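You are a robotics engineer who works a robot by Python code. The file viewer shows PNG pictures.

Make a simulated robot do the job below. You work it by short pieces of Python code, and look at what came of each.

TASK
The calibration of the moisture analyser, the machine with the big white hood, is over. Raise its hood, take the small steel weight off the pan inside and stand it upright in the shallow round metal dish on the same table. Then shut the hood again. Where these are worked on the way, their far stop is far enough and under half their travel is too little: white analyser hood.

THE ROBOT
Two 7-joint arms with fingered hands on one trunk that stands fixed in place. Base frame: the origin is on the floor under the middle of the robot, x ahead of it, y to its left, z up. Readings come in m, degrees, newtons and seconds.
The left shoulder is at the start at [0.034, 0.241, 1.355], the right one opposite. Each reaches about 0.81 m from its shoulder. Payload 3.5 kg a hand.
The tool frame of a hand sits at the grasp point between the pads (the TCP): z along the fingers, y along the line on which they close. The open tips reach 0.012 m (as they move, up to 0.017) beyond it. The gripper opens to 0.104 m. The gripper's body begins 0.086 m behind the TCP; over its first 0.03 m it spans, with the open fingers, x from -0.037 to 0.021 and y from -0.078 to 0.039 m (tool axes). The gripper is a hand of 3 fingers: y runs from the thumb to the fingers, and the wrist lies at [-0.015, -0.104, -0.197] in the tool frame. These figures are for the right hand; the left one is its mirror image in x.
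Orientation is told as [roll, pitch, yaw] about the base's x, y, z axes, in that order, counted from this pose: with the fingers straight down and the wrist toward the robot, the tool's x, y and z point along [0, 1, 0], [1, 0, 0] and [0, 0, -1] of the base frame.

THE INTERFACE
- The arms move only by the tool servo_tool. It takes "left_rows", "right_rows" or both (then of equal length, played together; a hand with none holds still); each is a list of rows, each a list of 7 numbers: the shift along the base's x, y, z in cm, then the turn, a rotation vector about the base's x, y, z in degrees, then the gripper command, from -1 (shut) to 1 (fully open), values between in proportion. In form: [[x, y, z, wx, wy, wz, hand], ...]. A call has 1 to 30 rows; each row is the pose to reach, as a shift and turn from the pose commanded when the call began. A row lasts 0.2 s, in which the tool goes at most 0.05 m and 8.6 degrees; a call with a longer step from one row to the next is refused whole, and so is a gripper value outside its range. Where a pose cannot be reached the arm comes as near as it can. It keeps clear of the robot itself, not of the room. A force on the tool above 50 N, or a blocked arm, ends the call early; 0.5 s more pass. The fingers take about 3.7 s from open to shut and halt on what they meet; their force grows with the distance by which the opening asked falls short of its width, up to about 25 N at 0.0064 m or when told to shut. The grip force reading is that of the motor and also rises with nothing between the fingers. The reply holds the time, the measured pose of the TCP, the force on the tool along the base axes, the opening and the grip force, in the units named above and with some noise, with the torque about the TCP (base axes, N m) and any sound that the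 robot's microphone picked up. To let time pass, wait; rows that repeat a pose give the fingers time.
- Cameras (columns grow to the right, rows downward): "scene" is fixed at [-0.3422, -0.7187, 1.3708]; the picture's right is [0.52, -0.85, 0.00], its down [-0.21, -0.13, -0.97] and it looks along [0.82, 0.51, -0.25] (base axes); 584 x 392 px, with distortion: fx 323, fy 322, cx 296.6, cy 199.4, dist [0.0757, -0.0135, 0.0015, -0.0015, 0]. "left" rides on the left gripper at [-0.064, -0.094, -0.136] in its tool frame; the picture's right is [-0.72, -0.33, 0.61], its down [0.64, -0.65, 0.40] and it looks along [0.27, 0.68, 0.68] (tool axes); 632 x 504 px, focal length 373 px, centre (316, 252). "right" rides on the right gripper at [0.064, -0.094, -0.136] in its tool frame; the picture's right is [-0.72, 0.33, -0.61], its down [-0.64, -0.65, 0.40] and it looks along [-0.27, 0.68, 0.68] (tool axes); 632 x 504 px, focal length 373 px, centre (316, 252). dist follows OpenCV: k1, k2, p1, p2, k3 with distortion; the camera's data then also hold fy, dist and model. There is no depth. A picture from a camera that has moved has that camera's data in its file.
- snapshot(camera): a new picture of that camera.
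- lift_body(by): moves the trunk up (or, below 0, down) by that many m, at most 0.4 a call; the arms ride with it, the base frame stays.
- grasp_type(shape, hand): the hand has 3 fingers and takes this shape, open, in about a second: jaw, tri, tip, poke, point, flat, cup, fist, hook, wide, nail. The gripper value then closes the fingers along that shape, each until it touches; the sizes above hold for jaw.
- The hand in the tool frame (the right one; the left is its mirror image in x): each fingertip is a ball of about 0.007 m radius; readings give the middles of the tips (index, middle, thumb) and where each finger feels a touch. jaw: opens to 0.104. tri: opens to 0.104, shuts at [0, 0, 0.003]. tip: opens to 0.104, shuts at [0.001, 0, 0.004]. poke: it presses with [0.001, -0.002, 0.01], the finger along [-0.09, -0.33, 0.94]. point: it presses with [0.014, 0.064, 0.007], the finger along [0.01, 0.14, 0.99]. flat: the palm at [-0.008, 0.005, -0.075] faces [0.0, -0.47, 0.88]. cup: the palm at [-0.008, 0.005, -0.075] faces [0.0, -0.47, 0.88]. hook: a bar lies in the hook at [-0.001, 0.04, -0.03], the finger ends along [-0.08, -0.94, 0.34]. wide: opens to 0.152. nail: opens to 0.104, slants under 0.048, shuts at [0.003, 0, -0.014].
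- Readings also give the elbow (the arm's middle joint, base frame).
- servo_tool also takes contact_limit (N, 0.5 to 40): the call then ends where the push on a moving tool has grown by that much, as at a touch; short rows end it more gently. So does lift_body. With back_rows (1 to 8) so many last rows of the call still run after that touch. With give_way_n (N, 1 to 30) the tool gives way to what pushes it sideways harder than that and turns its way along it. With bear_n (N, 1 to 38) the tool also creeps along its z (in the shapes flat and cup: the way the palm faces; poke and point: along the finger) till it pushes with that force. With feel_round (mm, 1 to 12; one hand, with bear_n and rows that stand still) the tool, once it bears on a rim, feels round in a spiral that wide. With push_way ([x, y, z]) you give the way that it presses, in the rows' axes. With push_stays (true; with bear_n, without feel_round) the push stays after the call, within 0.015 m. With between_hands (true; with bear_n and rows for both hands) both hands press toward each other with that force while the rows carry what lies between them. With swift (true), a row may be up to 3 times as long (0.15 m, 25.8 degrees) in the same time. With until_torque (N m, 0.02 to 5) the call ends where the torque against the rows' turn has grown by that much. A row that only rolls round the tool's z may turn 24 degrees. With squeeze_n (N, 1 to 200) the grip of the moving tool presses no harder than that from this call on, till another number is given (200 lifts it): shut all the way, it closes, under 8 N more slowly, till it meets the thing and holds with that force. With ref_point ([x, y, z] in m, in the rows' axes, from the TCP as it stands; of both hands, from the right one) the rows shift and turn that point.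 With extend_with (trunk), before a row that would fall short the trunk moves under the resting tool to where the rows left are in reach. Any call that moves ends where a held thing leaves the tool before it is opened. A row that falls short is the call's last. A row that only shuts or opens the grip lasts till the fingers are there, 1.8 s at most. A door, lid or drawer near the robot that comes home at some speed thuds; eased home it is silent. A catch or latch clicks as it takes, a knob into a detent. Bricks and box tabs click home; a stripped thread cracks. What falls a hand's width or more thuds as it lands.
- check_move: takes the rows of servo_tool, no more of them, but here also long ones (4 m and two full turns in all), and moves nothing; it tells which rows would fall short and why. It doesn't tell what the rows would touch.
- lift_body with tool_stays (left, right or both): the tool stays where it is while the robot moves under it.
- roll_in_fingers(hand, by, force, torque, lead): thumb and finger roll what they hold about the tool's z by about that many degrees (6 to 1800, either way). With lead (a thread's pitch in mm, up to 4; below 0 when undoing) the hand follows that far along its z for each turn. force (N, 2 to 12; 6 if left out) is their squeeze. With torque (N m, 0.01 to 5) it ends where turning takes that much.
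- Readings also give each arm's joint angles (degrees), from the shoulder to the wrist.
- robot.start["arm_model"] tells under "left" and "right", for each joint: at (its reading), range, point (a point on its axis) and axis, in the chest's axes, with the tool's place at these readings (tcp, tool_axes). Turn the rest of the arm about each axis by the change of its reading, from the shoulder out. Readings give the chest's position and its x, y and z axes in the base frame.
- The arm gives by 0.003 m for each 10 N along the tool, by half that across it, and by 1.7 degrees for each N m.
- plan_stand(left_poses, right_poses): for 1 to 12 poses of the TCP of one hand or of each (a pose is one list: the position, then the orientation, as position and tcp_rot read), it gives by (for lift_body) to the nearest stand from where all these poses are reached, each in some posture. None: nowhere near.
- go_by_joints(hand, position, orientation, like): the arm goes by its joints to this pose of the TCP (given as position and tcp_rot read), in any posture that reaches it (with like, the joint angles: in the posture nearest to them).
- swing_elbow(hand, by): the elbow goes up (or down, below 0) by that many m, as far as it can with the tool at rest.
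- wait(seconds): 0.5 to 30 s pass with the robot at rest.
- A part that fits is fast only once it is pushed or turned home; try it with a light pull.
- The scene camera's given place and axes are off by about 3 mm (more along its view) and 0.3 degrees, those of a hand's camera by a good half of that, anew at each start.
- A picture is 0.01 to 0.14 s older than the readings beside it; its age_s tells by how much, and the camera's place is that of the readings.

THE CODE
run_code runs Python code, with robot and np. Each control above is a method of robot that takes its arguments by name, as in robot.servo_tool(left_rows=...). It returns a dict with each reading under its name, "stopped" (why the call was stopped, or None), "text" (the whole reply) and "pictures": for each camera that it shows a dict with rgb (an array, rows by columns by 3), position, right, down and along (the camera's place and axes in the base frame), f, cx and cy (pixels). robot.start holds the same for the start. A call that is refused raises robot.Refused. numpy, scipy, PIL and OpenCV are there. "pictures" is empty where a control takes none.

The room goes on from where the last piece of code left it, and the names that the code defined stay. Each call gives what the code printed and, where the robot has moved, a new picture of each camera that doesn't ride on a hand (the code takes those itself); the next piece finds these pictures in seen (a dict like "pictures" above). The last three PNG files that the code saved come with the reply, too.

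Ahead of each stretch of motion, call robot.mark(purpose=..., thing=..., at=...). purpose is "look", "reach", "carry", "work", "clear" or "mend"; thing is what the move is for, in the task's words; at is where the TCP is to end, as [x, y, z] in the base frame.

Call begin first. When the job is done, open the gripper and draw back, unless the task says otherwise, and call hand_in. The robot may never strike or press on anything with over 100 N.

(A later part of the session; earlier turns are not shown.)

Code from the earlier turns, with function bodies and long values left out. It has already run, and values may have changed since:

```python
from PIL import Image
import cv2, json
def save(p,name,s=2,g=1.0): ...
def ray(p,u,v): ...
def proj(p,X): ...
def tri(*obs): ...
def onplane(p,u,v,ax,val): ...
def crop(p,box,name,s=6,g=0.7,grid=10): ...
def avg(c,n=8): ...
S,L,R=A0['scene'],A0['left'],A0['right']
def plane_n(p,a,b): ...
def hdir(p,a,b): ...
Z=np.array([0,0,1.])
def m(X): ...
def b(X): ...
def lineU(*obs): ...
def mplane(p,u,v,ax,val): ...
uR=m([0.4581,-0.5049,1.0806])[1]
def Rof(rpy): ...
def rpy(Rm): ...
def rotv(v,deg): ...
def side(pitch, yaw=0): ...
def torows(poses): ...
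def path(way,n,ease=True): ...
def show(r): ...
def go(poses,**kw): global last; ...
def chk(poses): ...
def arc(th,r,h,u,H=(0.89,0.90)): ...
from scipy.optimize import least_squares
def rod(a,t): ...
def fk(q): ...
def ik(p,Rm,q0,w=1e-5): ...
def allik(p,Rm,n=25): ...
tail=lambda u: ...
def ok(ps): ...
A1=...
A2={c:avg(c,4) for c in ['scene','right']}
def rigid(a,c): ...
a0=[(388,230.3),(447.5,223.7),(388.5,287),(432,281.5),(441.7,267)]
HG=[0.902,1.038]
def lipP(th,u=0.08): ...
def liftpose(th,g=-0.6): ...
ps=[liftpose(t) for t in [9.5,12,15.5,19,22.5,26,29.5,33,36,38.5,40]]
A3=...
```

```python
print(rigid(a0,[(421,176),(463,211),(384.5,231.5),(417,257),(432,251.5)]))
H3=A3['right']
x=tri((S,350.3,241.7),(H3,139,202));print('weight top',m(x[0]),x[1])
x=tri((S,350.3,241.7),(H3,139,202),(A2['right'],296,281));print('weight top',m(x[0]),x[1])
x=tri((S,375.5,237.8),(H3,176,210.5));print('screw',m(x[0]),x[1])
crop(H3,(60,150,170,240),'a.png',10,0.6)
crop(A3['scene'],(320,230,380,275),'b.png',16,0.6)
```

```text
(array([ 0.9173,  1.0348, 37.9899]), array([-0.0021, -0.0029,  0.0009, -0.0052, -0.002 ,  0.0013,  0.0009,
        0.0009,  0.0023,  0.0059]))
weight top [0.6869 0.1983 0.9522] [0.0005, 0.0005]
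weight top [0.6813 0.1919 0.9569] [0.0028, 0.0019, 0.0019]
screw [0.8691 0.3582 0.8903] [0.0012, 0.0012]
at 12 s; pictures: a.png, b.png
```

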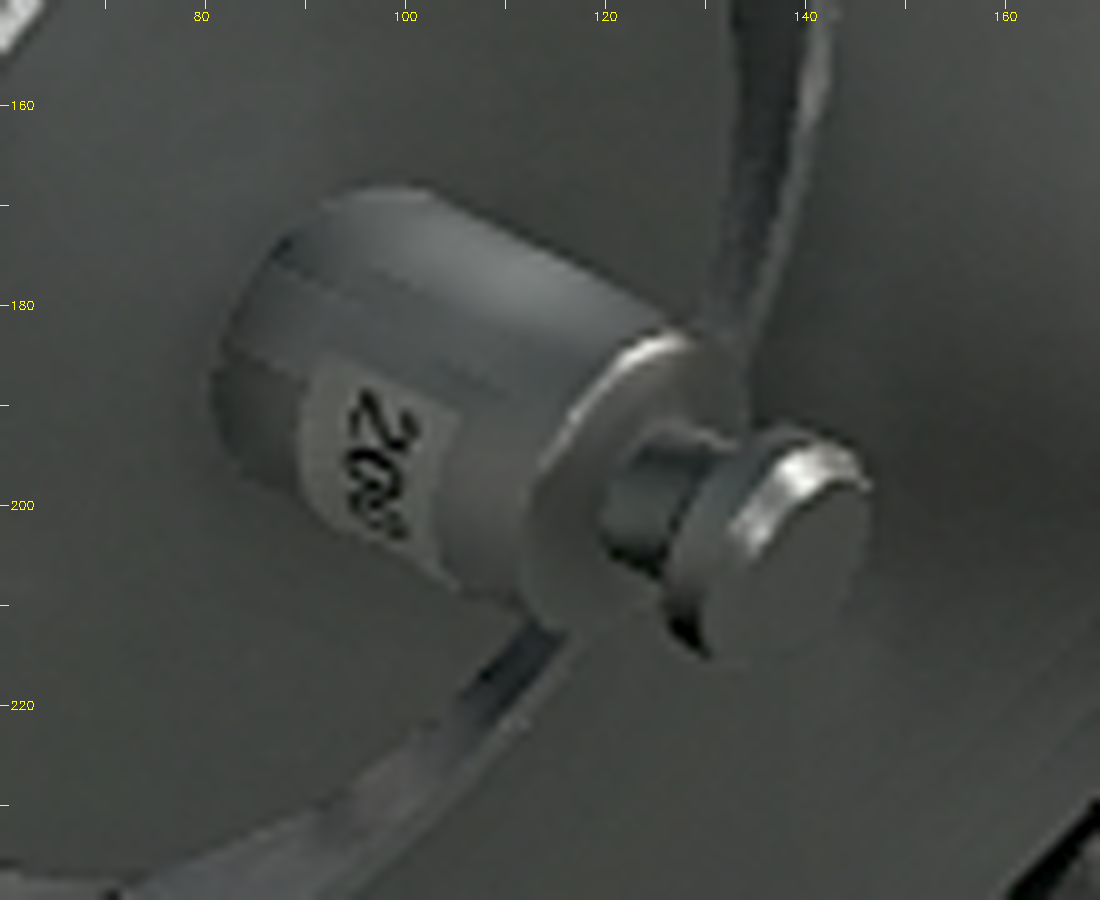

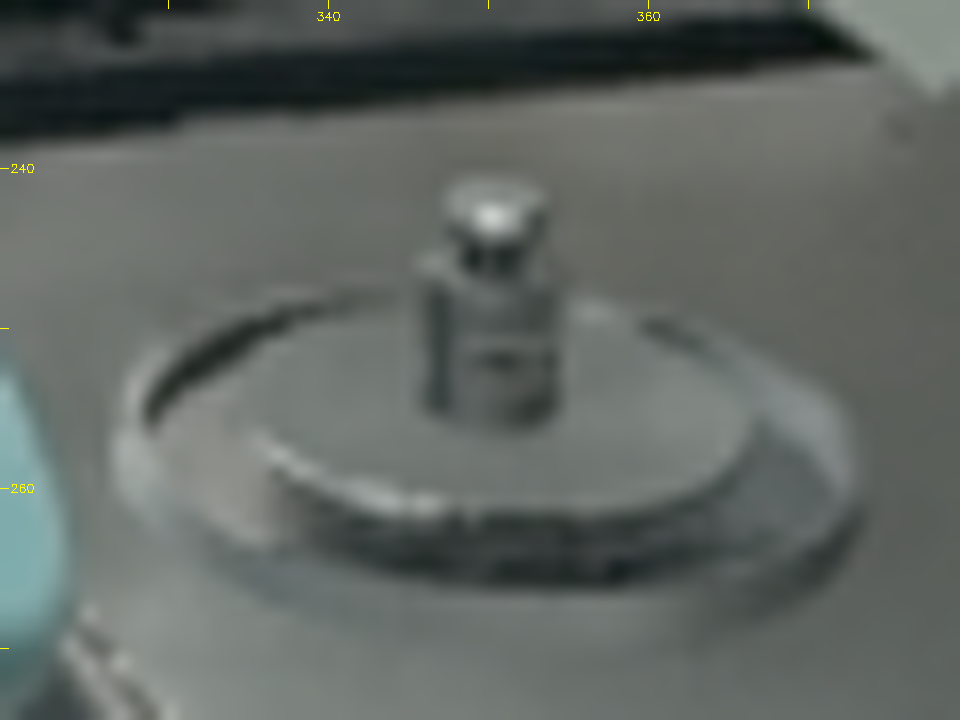

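```python
HG=[0.917,1.035]
def liftpose(th,g=-0.6):
    Rm=side(max(0,0.725*(th-8)));return (lipP(th)-Rm@[-0.019,0,-0.034],Rm,g)
print(m(liftpose(38)[0]))
ps=[liftpose(t) for t in np.arange(40,77,3)]
if ok(ps):
    go(ps,contact_limit=5)
    A4={c:avg(c,4) for c in ['scene','right','left']}
    crop(A4['right'],(0,0,632,504),'a.png',2,0.6,20)
    crop(A4['scene'],(280,80,500,340),'b.png',4,0.6)
    crop(A4['left'],(0,0,632,504),'c.png',2,0.6,20)
```

```text
[0.5664 0.08   1.124 ]
every row is in reach
right fingertips at the last pose, as now bent (base frame): [[0.571, -0.416, 1.314], [0.58, -0.426, 1.325], [0.548, -0.446, 1.319]]
stopped stopped in row 11 (right hand): the force on the tool changed by as much as was asked; the commanded pose now lies on the row's line, as far along as the tool got | t 20.4 | pos(m) [0.6604 0.0796 1.2846] rpy [-46.7, 0.2, 46.3] | F(m) [-0.8 -1.3 -1.7] T [-0.04 -0.07  0.05] | open 0.0199 0.0
 tips [[0.0063, 0.0188, 0.0046], [-0.0106, 0.0172, 0.0035], [0.0004, -0.0192, 0.003]] q [46.2, 55.6, -12.0, 113.5, 50.2, -81.7, -35.9] elbow(m) [ 0.4665 -0.227   1.2477]
 > right_touch: [-, [-0.0179, 0.0407, -0.0257], -]
 > right joints allow a turn about the tool's z of: [270.0, -180.0]
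 > stopped in row 11 (right hand): the force on the tool changed by as much as was asked; the commanded pose now lies on the row's line, as far along as the tool got
at 20 s; pictures: scene, a.png, b.png, c.png
```

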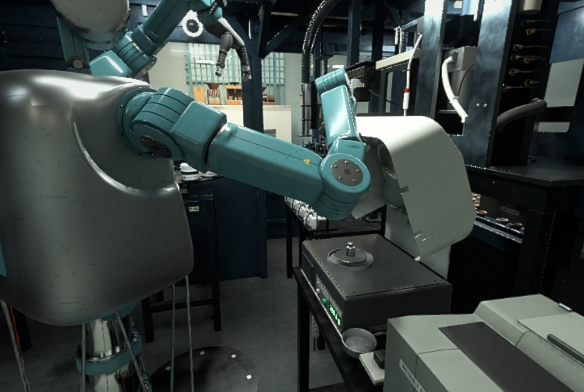

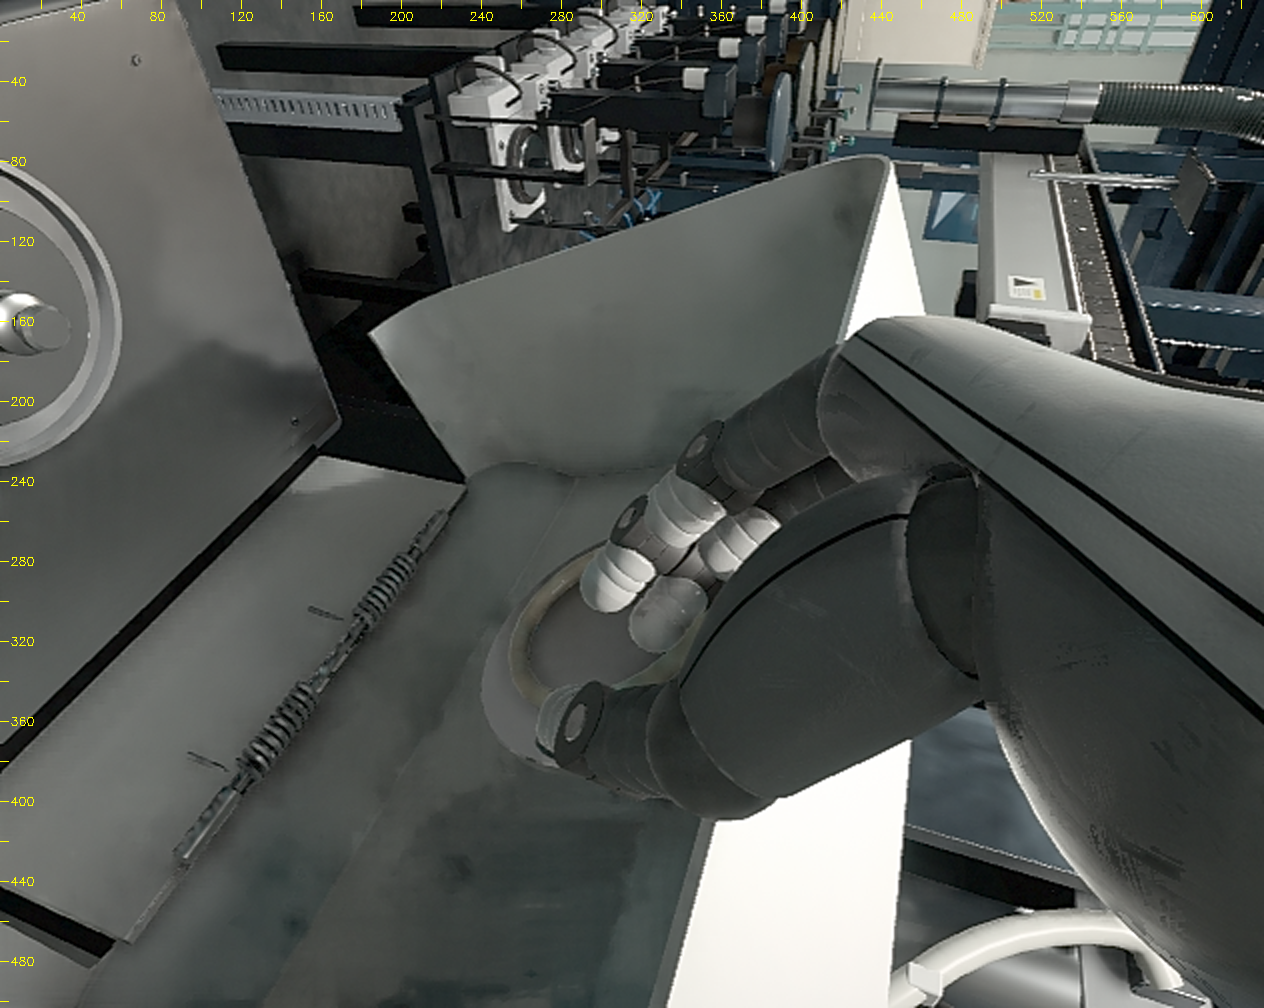

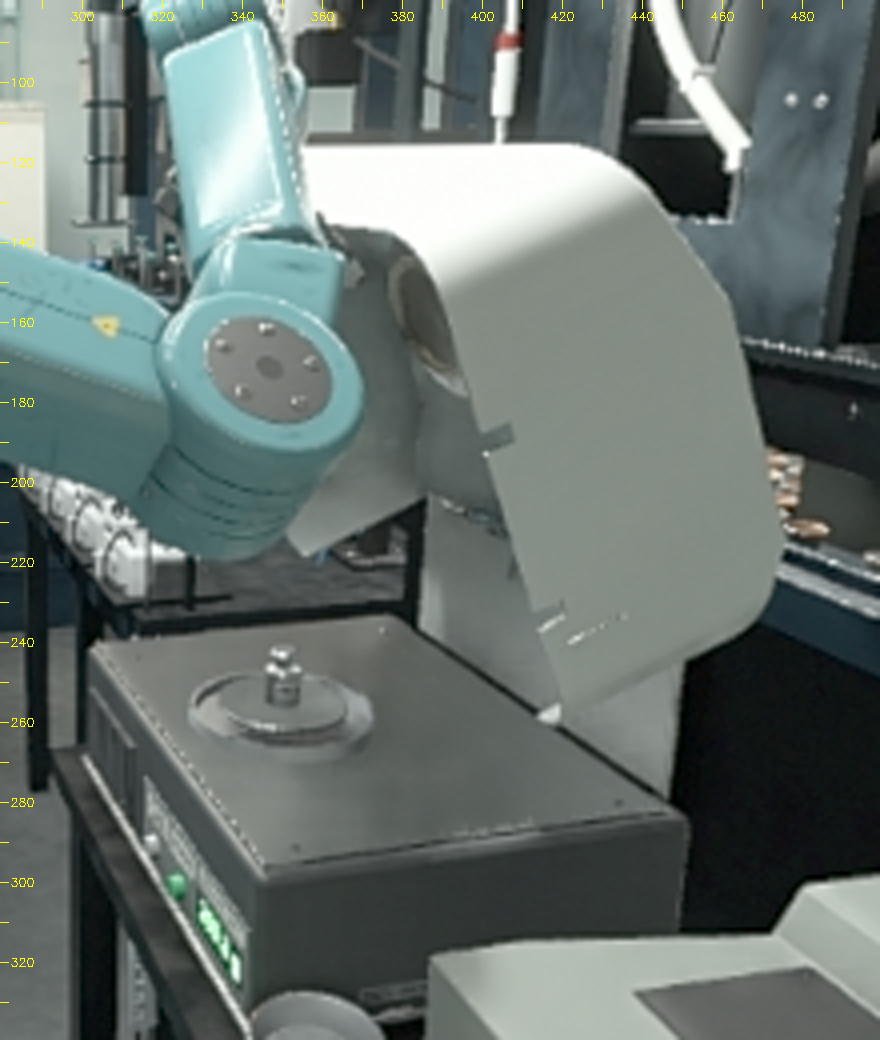

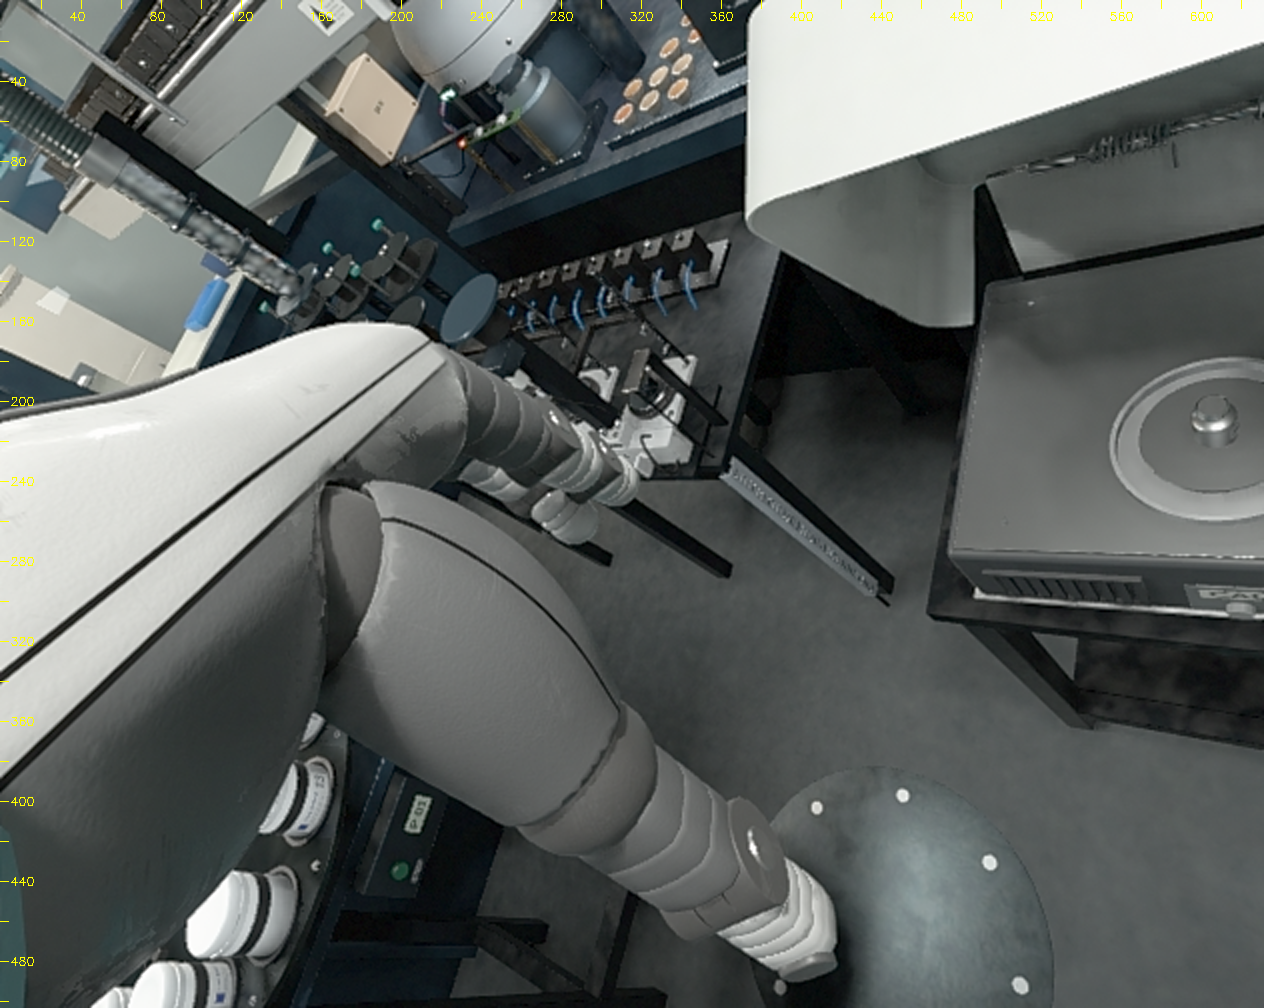

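```python
H4,L4=A4['right'],A4['left']
print(rigid(a0[:1]+a0[2:],[(461,154),(407.5,187.5),(420,231.5),(435,233.7)]))
x=tri((S,350.3,241.9),(H3,139,204.5),(H4,23.5,164),(L4,607,203.5));print('top',m(x[0]),x[1])
x=tri((H3,139,204.5),(H4,23.5,164),(A1['right'],305,336));print('top handcam',m(x[0]),x[1])
def circ(c,r,n=40): 
    t=np.linspace(0,2*np.pi,n,endpoint=False);return b(np.array(c)+np.stack([r*np.cos(t),r*np.sin(t),0*t],1))
def over(p,pts,size=500,g=0.6,pad=12):
    uv=proj(p,pts);c=(uv.max(0)+uv.min(0))/2;h=(uv.max(0)-uv.min(0)).max()/2+pad;s=size/(2*h)
    A=np.array([[s,0,size/2-c[0]*s],[0,s,size/2-c[1]*s]])
    im=cv2.warpAffine((255*(p['rgb']/255.)**g).astype(np.uint8),A,(size,size),flags=cv2.INTER_CUBIC)
    for q in uv@A[:,:2].T+A[:,2]: cv2.circle(im,(int(round(q[0])),int(round(q[1]))),1,(255,0,0),-1)
    return im
def wmodel(n,u,z): return np.vstack([circ([n,u,z],.014),circ([n,u,z+.035],.014),circ([n,u,z+.052],.009)])
W=m(x[0]);pts=wmodel(W[0],W[1],W[2]-.052)
Image.fromarray(np.vstack([np.hstack([over(A4['scene'],pts,pad=5),over(H3,pts)]),np.hstack([over(L4,pts),over(A2['right'],pts)])])).save('a.png')
D=[0.5986,-0.0738,0.7913]
pts=np.vstack([circ(D,.045),circ([D[0],D[1],0.768],.04)])
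Image.fromarray(np.hstack([over(S,pts,700,pad=6),over(R,pts,700,pad=6)])).save('b.png')
```

```text
(array([ 0.9155,  1.0326, 67.3278]), array([ 0.0004, -0.0034, -0.0026,  0.0009,  0.0001,  0.0002,  0.0021,
        0.0023]))
top [0.6817 0.1895 0.9568] [0.0014, 0.0019, 0.0009, 0.0016]
top handcam [0.6802 0.193  0.9572] [0.0018, 0.0032, 0.0051]
at 20 s; pictures: a.png, b.png
```

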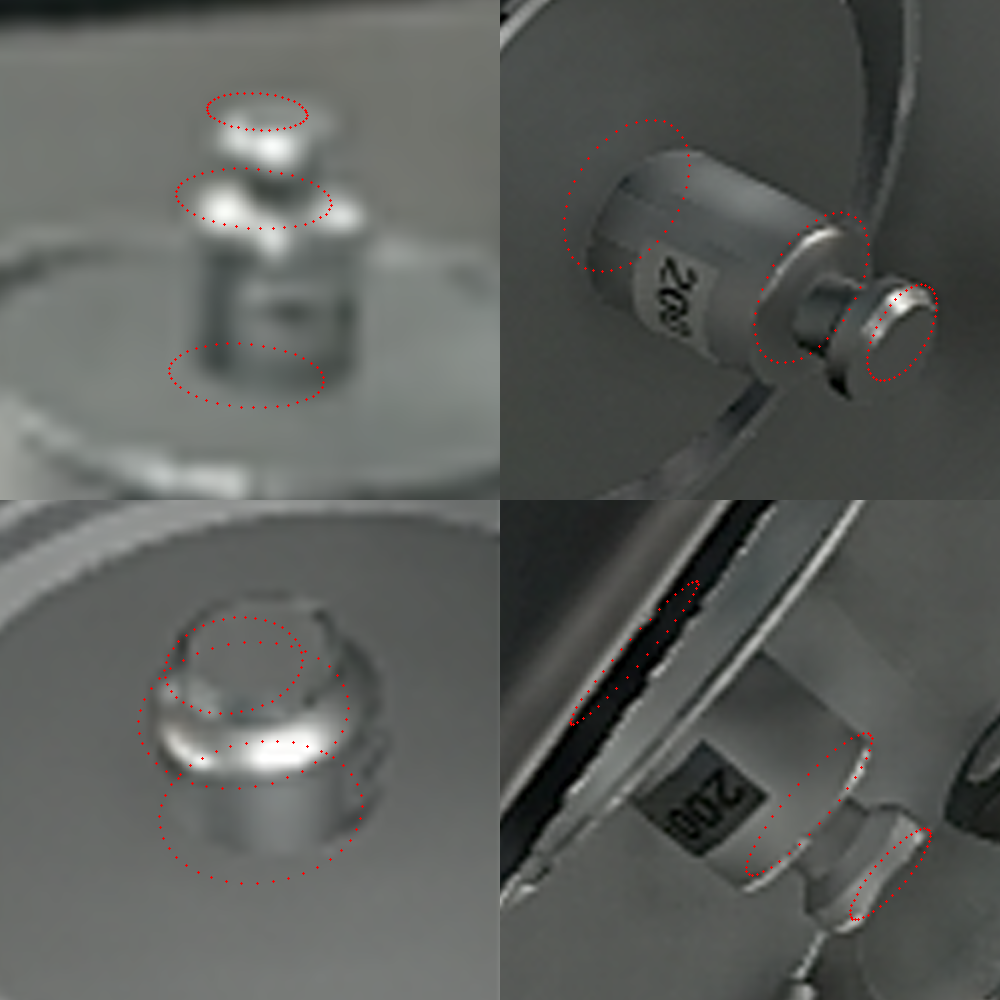

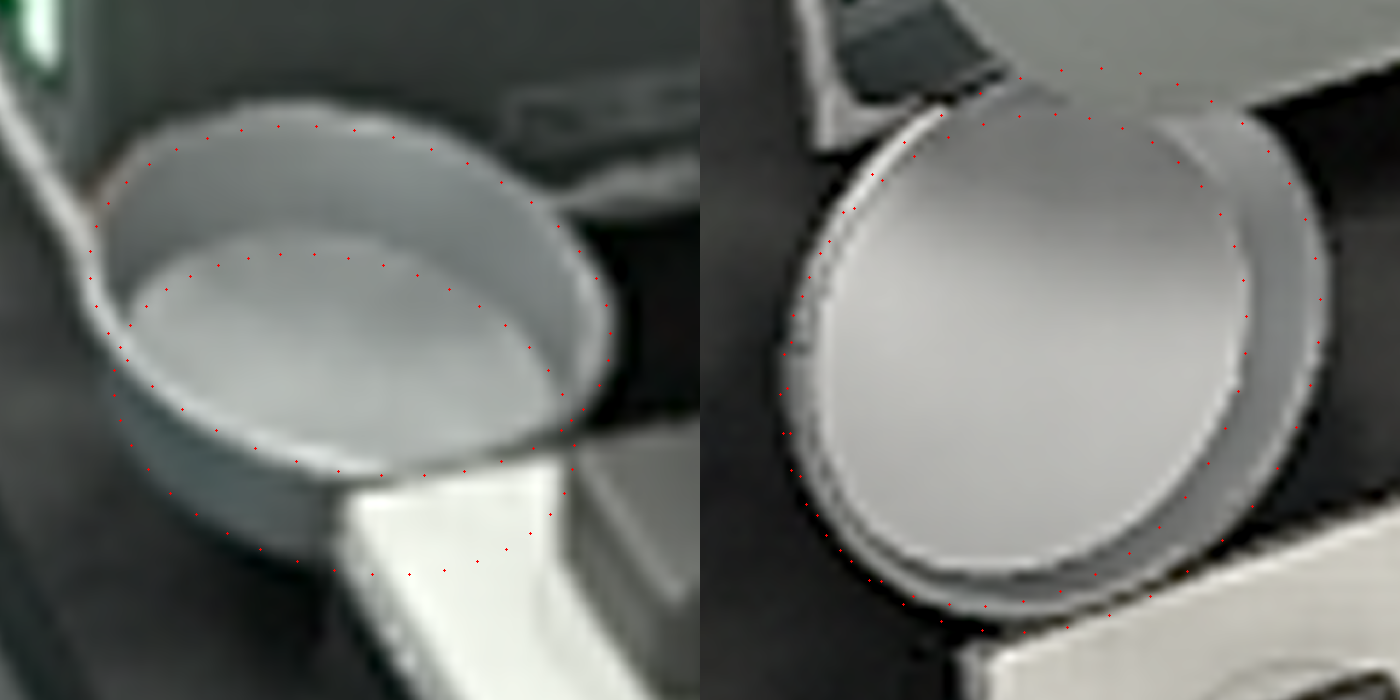

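```python
robot.mark(purpose='clear',thing='white analyser hood',at=liftpose(62)[0].tolist())
go([(liftpose(t)[0],side(43.5),-0.3) for t in [66.5,64.5,62.5]])
p=avg('left',3);crop(p,(300,0,632,300),'a.png',3,0.7,20)
print(np.abs(p['rgb'][:170,360:500]-L4['rgb'][:170,360:500]).mean())
W=np.array([0.684,0.188,0.908])
w=[(b([0.625,0.125,1.12]),side(62,-15),0.1),(b([W[0],W[1],0.985]),side(90,-40),0.1)]
ps=path(w,12)
chk(ps+[(b([W[0],W[1],0.935]),side(90,-40),0.1),(b([W[0],W[1],0.99]),side(90,-40),0.1),(b([0.598,-0.073,0.98]),side(90,-88),0.1),(b([0.598,-0.073,0.795]),side(90,-88),0.1)])
for p_,Rm,g in ps: print(m(p_),m(p_+Rm@[-.015,-.104,-.197]))
```

```text
stopped None | t 21.5 | pos(m) [0.6401 0.0803 1.2637] rpy [-46.7, 0.1, 45.9] | F(m) [-0.3  0.3  0.7] T [0. 0. 0.] | open 0.0364 0.1
 tips [[0.0054, 0.0253, 0.0041], [-0.0106, 0.026, 0.0048], [0.0005, -0.0278, 0.0031]] q [40.4, 56.4, -11.0, 119.2, 47.5, -80.7, -31.4] elbow(m) [ 0.4535 -0.242   1.2381]
 > right joints allow a turn about the tool's z of: [270.0, -190.0]
5.695243930905695
every row is in reach
right fingertips at the last pose, as now bent (base frame): [[0.402, -0.481, 0.792], [0.391, -0.494, 0.792], [0.36, -0.45, 0.793]]
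[0.6359 0.0845 1.2467] [ 0.5054 -0.0167  1.397 ]
[0.6308 0.0935 1.2155] [ 0.505  -0.0024  1.3731]
[0.627  0.1047 1.1787] [0.5082 0.015  1.3451]
[0.6253 0.1159 1.145 ] [0.5145 0.0317 1.3196]
[0.6251 0.1269 1.1152] [0.5229 0.047  1.2969]
[0.6278 0.1379 1.0876] [0.5336 0.058  1.2736]
[0.6343 0.1488 1.0615] [0.5483 0.0682 1.2512]
[0.6441 0.1596 1.0373] [0.5665 0.0776 1.23  ]
[0.657  0.1704 1.0154] [0.5879 0.0862 1.2103]
[0.6693 0.1789 0.9997] [0.6069 0.0925 1.1958]
[0.6786 0.1848 0.9899] [0.6208 0.0966 1.1867]
[0.684 0.188 0.985] [0.6286 0.0987 1.182 ]
at 21 s; pictures: scene, a.png
```

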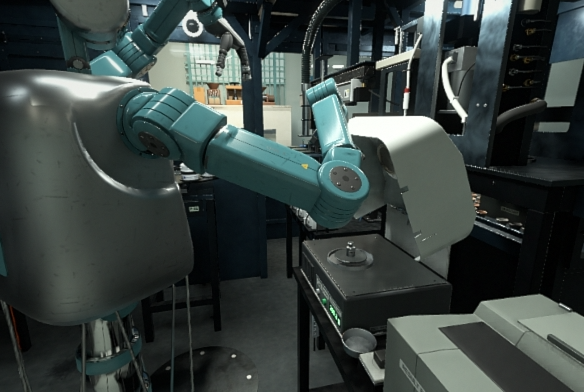

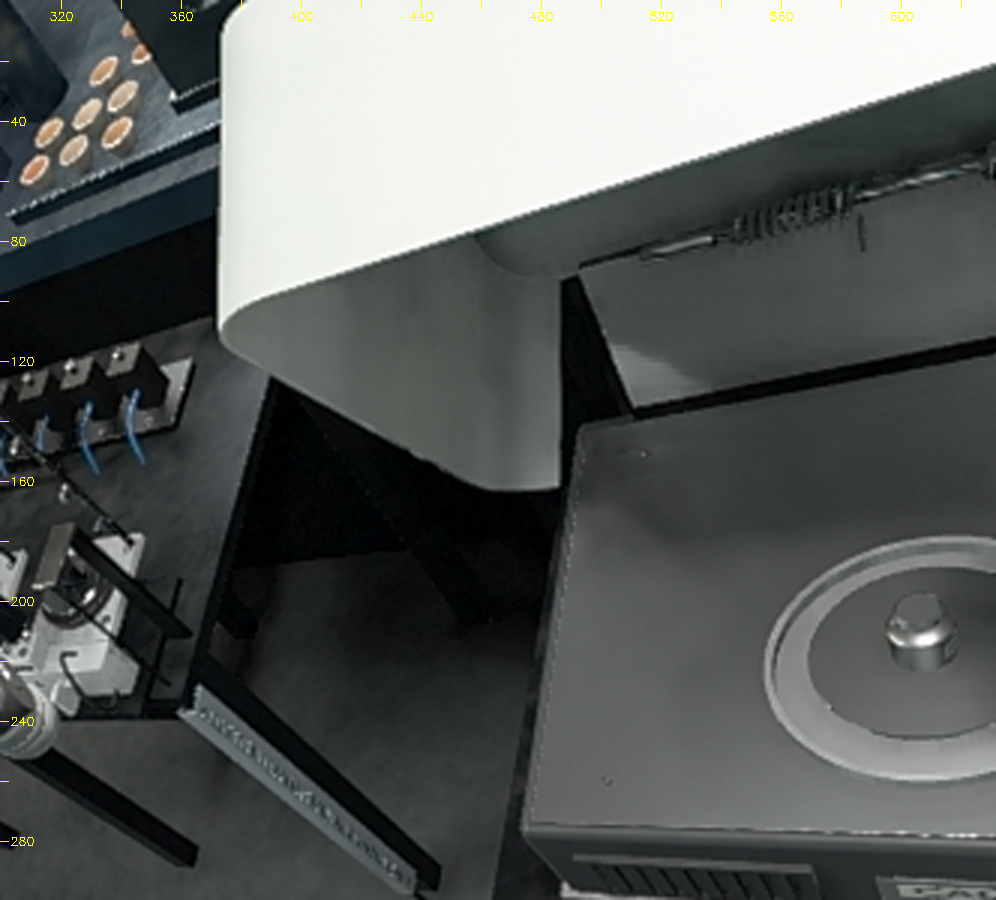

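```python
robot.mark(purpose='reach',thing='small steel weight',at=b([W[0],W[1],0.934]).tolist())
r=go(ps)
A5={c:avg(c,5) for c in ['scene','right','left']}
crop(A5['right'],(0,0,632,504),'a.png',2,0.6,20)
def wmodel(n,u,z): return np.vstack([circ([n,u,z],.0145),circ([n,u,z+.033],.0145),circ([n,u,z+.048],.0095)])
def tips(r): return np.array(r['right_position'])+np.array(r['right_fingertips'])@Rof(r['right_tcp_rot']).T
pts=np.vstack([wmodel(*W),tips(r)])
Image.fromarray(np.hstack([over(A5['scene'],pts,pad=6),over(A5['right'],pts),over(A5['left'],pts)])).save('b.png')
```

```text
stopped None | t 24.3 | pos(m) [0.685  0.1873 0.9851] rpy [-0.3, 0.3, 6.0] | F(m) [-0.2  1.2 -1. ] T [-0.02 -0.02  0.02] | open 0.0563 0.1
 tips [[0.0058, 0.0363, 0.0037], [-0.0112, 0.0356, 0.0043], [0.0004, -0.0377, 0.0018]] q [44.6, 24.2, -16.7, 59.7, 32.4, -61.6, -5.6] elbow(m) [ 0.421  -0.0849  1.1717]
 > right joints allow a turn about the tool's z of: [80.0, -30.0]
at 24 s; pictures: scene, a.png, b.png
```

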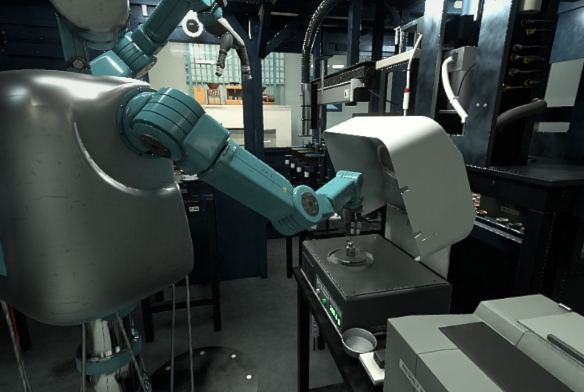

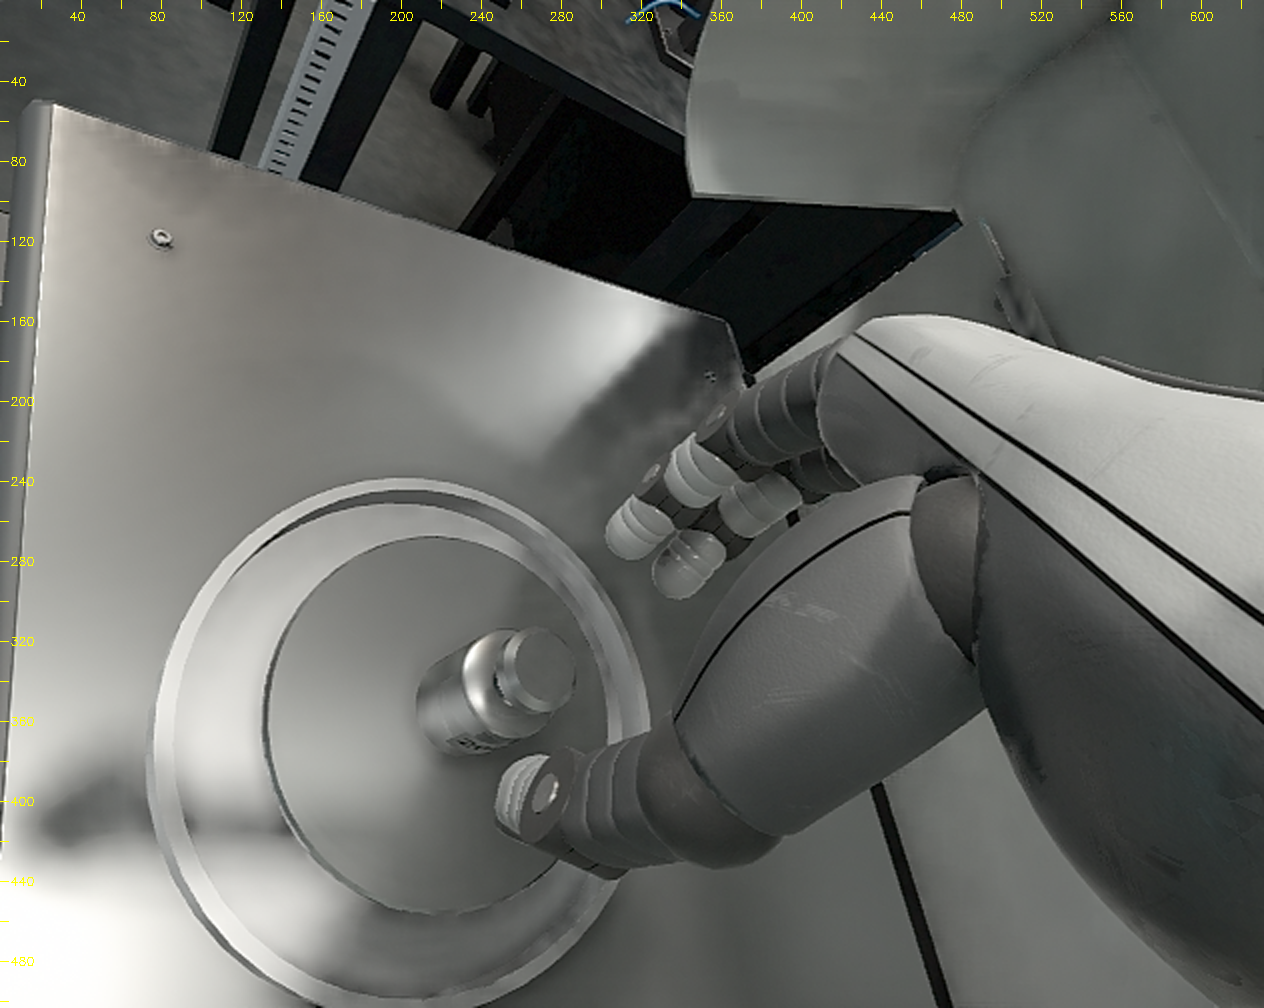

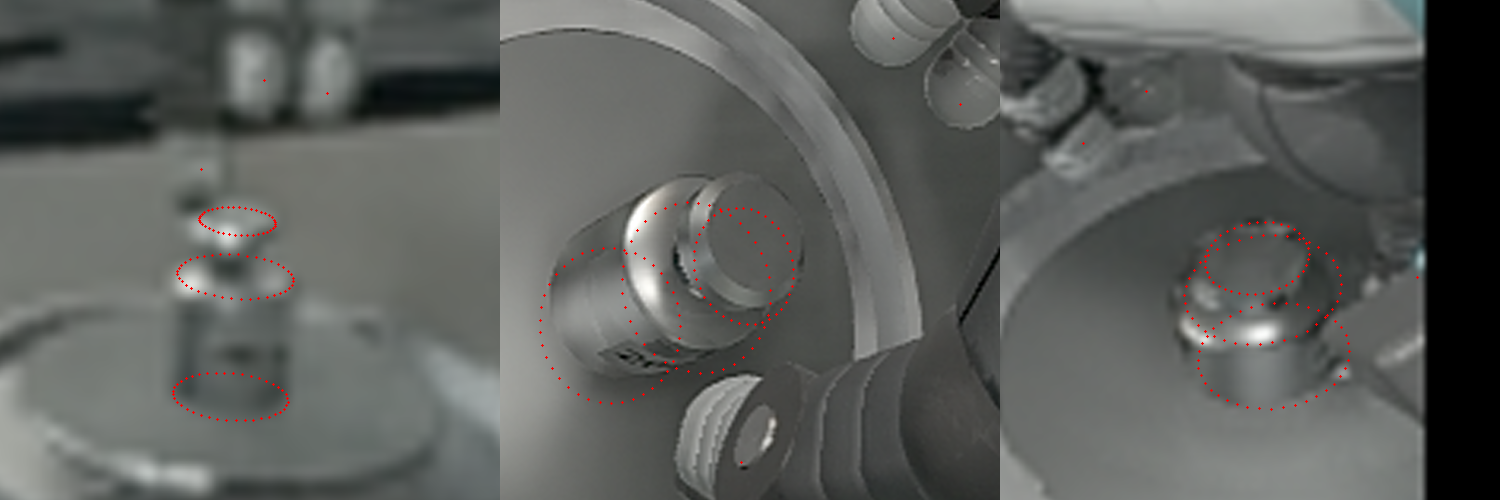

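```python
H5=A5['right']
x=tri((H5,270.5,333.5),(H3,139,204.5),(H4,23.5,164),(S,350.3,241.9),(L4,607,203.5));print(m(x[0]),x[1])
x=tri((H5,270.5,333.5),(A2['right'],294.5,279.5),(H3,139,204.5));print(m(x[0]),x[1])
for z in [.953,.956,.959]: print(mplane(H5,270.5,333.5,2,z))
W=mplane(H5,270.5,333.5,2,.956)-[0,0,.048]
pts=wmodel(*W)
Image.fromarray(np.hstack([over(A2['right'],pts),over(H5,pts),over(H3,pts)])).save('b.png')
```

```text
[0.6827 0.1905 0.9565] [0.0027, 0.0016, 0.0003, 0.0011, 0.0028]
[0.6831 0.1929 0.9571] [0.0018, 0.0015, 0.0011]
[0.6878 0.193  0.953 ]
[0.6857 0.1924 0.956 ]
[0.6837 0.1918 0.959 ]
at 24 s; pictures: b.png
```

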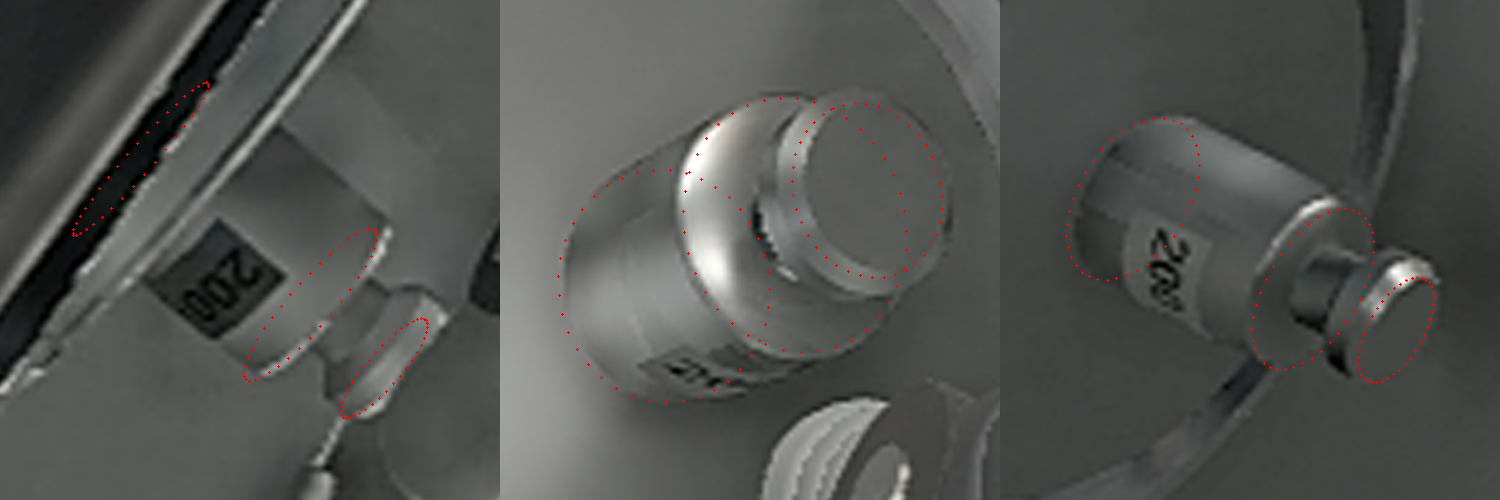

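```python
W=np.array([0.685,0.192,0.909]);Rg=side(90,-40)
G=b([W[0],W[1],0.934])+Rg[:,0]*0.0012
go([(G+Z*dz,Rg,g) for dz,g in [(0.04,0.1),(0.022,0.1),(0.008,0.05),(0,0.0)]])
r=go([(G,Rg,-1)]*2,squeeze_n=15)
A6={c:avg(c,3) for c in ['scene','right']}
crop(A6['right'],(150,180,450,450),'a.png',4,0.6,20)
crop(A6['scene'],(310,200,390,280),'b.png',10,0.6)
```

```text
stopped None | t 25.6 | pos(m) [0.684  0.1917 0.9367] rpy [-0.4, 0.2, 6.1] | F(m) [-1.1 -0.1 -0.1] T [-0.01  0.01  0.02] | open 0.0499 0.1
 tips [[0.0061, 0.0321, 0.0035], [-0.0112, 0.0331, 0.0039], [-0.0001, -0.0319, 0.003]] q [45.0, 21.1, -17.4, 48.8, 32.5, -52.3, -9.7] elbow(m) [ 0.4138 -0.0752  1.1606]
 > right joints allow a turn about the tool's z of: [70.0, -20.0]
stopped None | t 27.9 | pos(m) [0.6838 0.1917 0.9365] rpy [-0.4, 0.2, 6.1] | F(m) [-1.5 -0.2  0. ] T [ 0.04 -0.   -0.01] | open 0.0221 13.0
 tips [[0.0075, 0.0174, 0.0045], [-0.0106, 0.0171, 0.0043], [0.0001, -0.021, 0.0037]] q [44.9, 21.1, -17.4, 48.9, 32.5, -52.2, -9.6] elbow(m) [ 0.4138 -0.0752  1.1606]
 > right_mean force: [-0.22, 0.08, 0.28]
 > right_touch: [[0.0043, 0.0131, 0.004], [-0.0095, 0.012, 0.0041], [-0.0007, -0.0161, 0.003]]
 > right joints allow a turn about the tool's z of: [70.0, -20.0]
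at 28 s; pictures: scene, a.png, b.png
```

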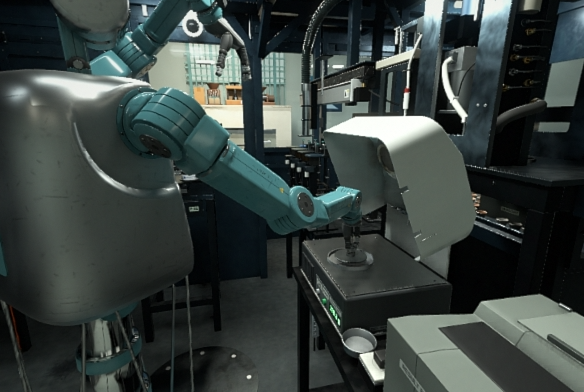

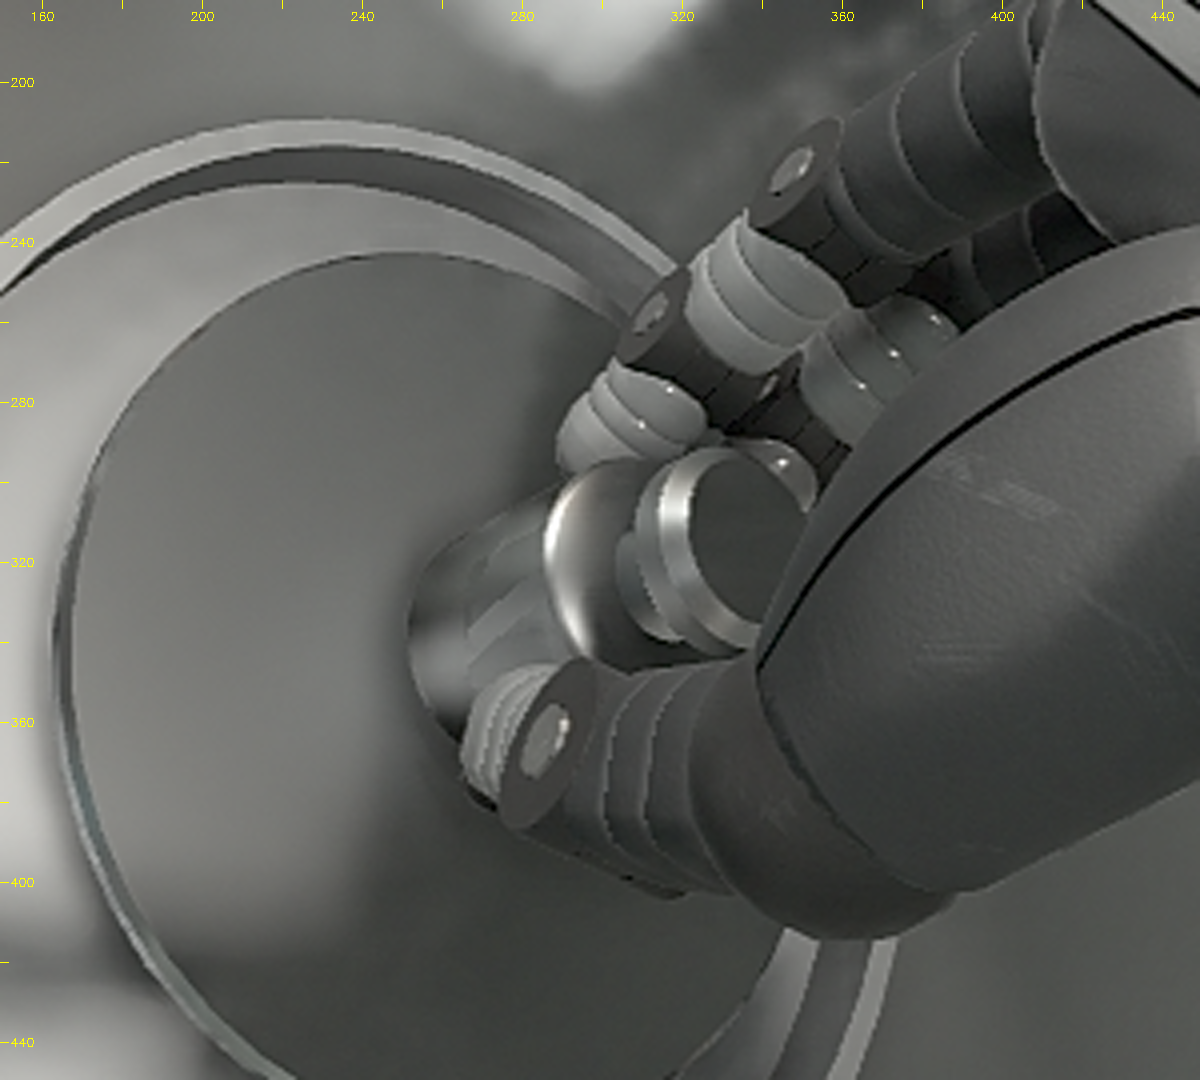

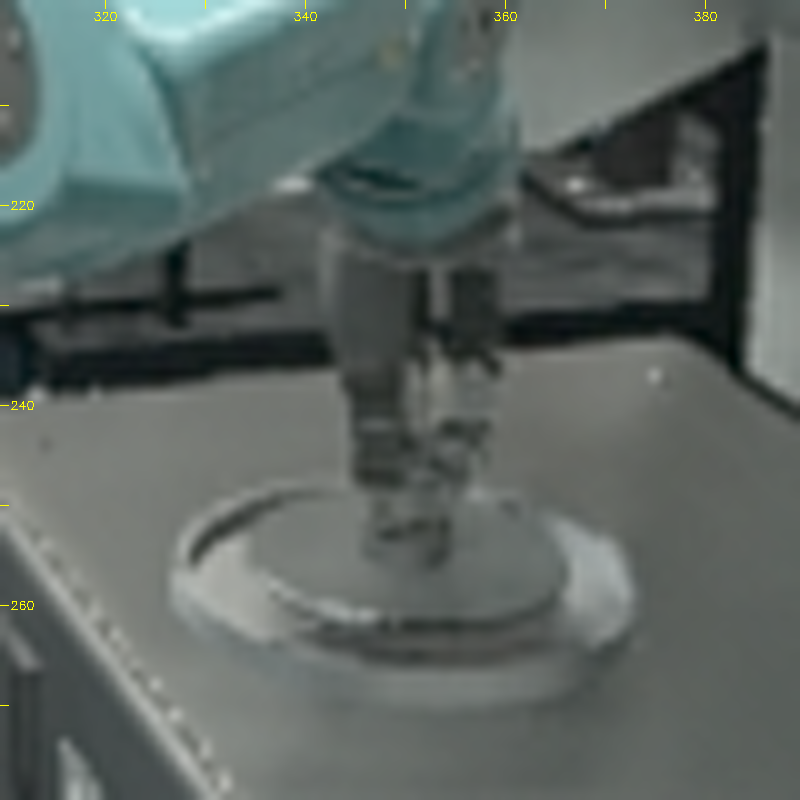

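```python
Rd=side(90,-88);D=np.array([0.599,-0.073])
w=[(b([0.683,0.187,0.975]),side(90,-41),-1),(b([0.635,0.05,0.99]),side(90,-66),-1),(b([0.60,-0.07,0.955]),side(90,-86),-1),(b([D[0],D[1],0.845]),Rd,-1)]
ps=path(w,20)
if ok(ps):
    robot.mark(purpose='carry',thing='small steel weight',at=b([D[0],D[1],0.797]).tolist())
    r=go(ps)
    A7={c:avg(c,4) for c in ['scene','right']}
    crop(A7['right'],(0,0,632,504),'a.png',2,0.6,20)
    crop(A7['scene'],(320,280,410,370),'b.png',10,0.6)
    pts=np.vstack([circ([.598,-.072,.793],.045),circ([.598,-.072,0.77],.04),circ(m(r['right_position'])-[0.002,0.001,.0275],.0145)])
    Image.fromarray(over(A7['right'],pts,900)).save('c.png')
```

```text
every row is in reach
right fingertips at the last pose, as now bent (base frame): [[0.398, -0.475, 0.842], [0.385, -0.489, 0.842], [0.365, -0.455, 0.843]]
stopped None | t 32.3 | pos(m) [ 0.5983 -0.0732  0.8458] rpy [-0.2, 0.5, -42.2] | F(m) [-0.4  0.1 -1.5] T [ 0.04 -0.02 -0.01] | open 0.0211 15.3
 tips [[0.0075, 0.0174, 0.0045], [-0.0106, 0.0171, 0.0043], [0.0001, -0.0208, 0.0029]] q [-6.9, 25.0, 7.7, 93.6, 1.0, -59.3, 44.3] elbow(m) [ 0.2734 -0.2534  1.0865]
 > right_touch: [[0.005, 0.0135, 0.0039], [-0.0089, 0.0121, 0.0038], [-0.0015, -0.0154, 0.0029]]
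 > right joints allow a turn about the tool's z of: [130.0, -50.0]
at 32 s; pictures: scene, a.png, b.png, c.png
```

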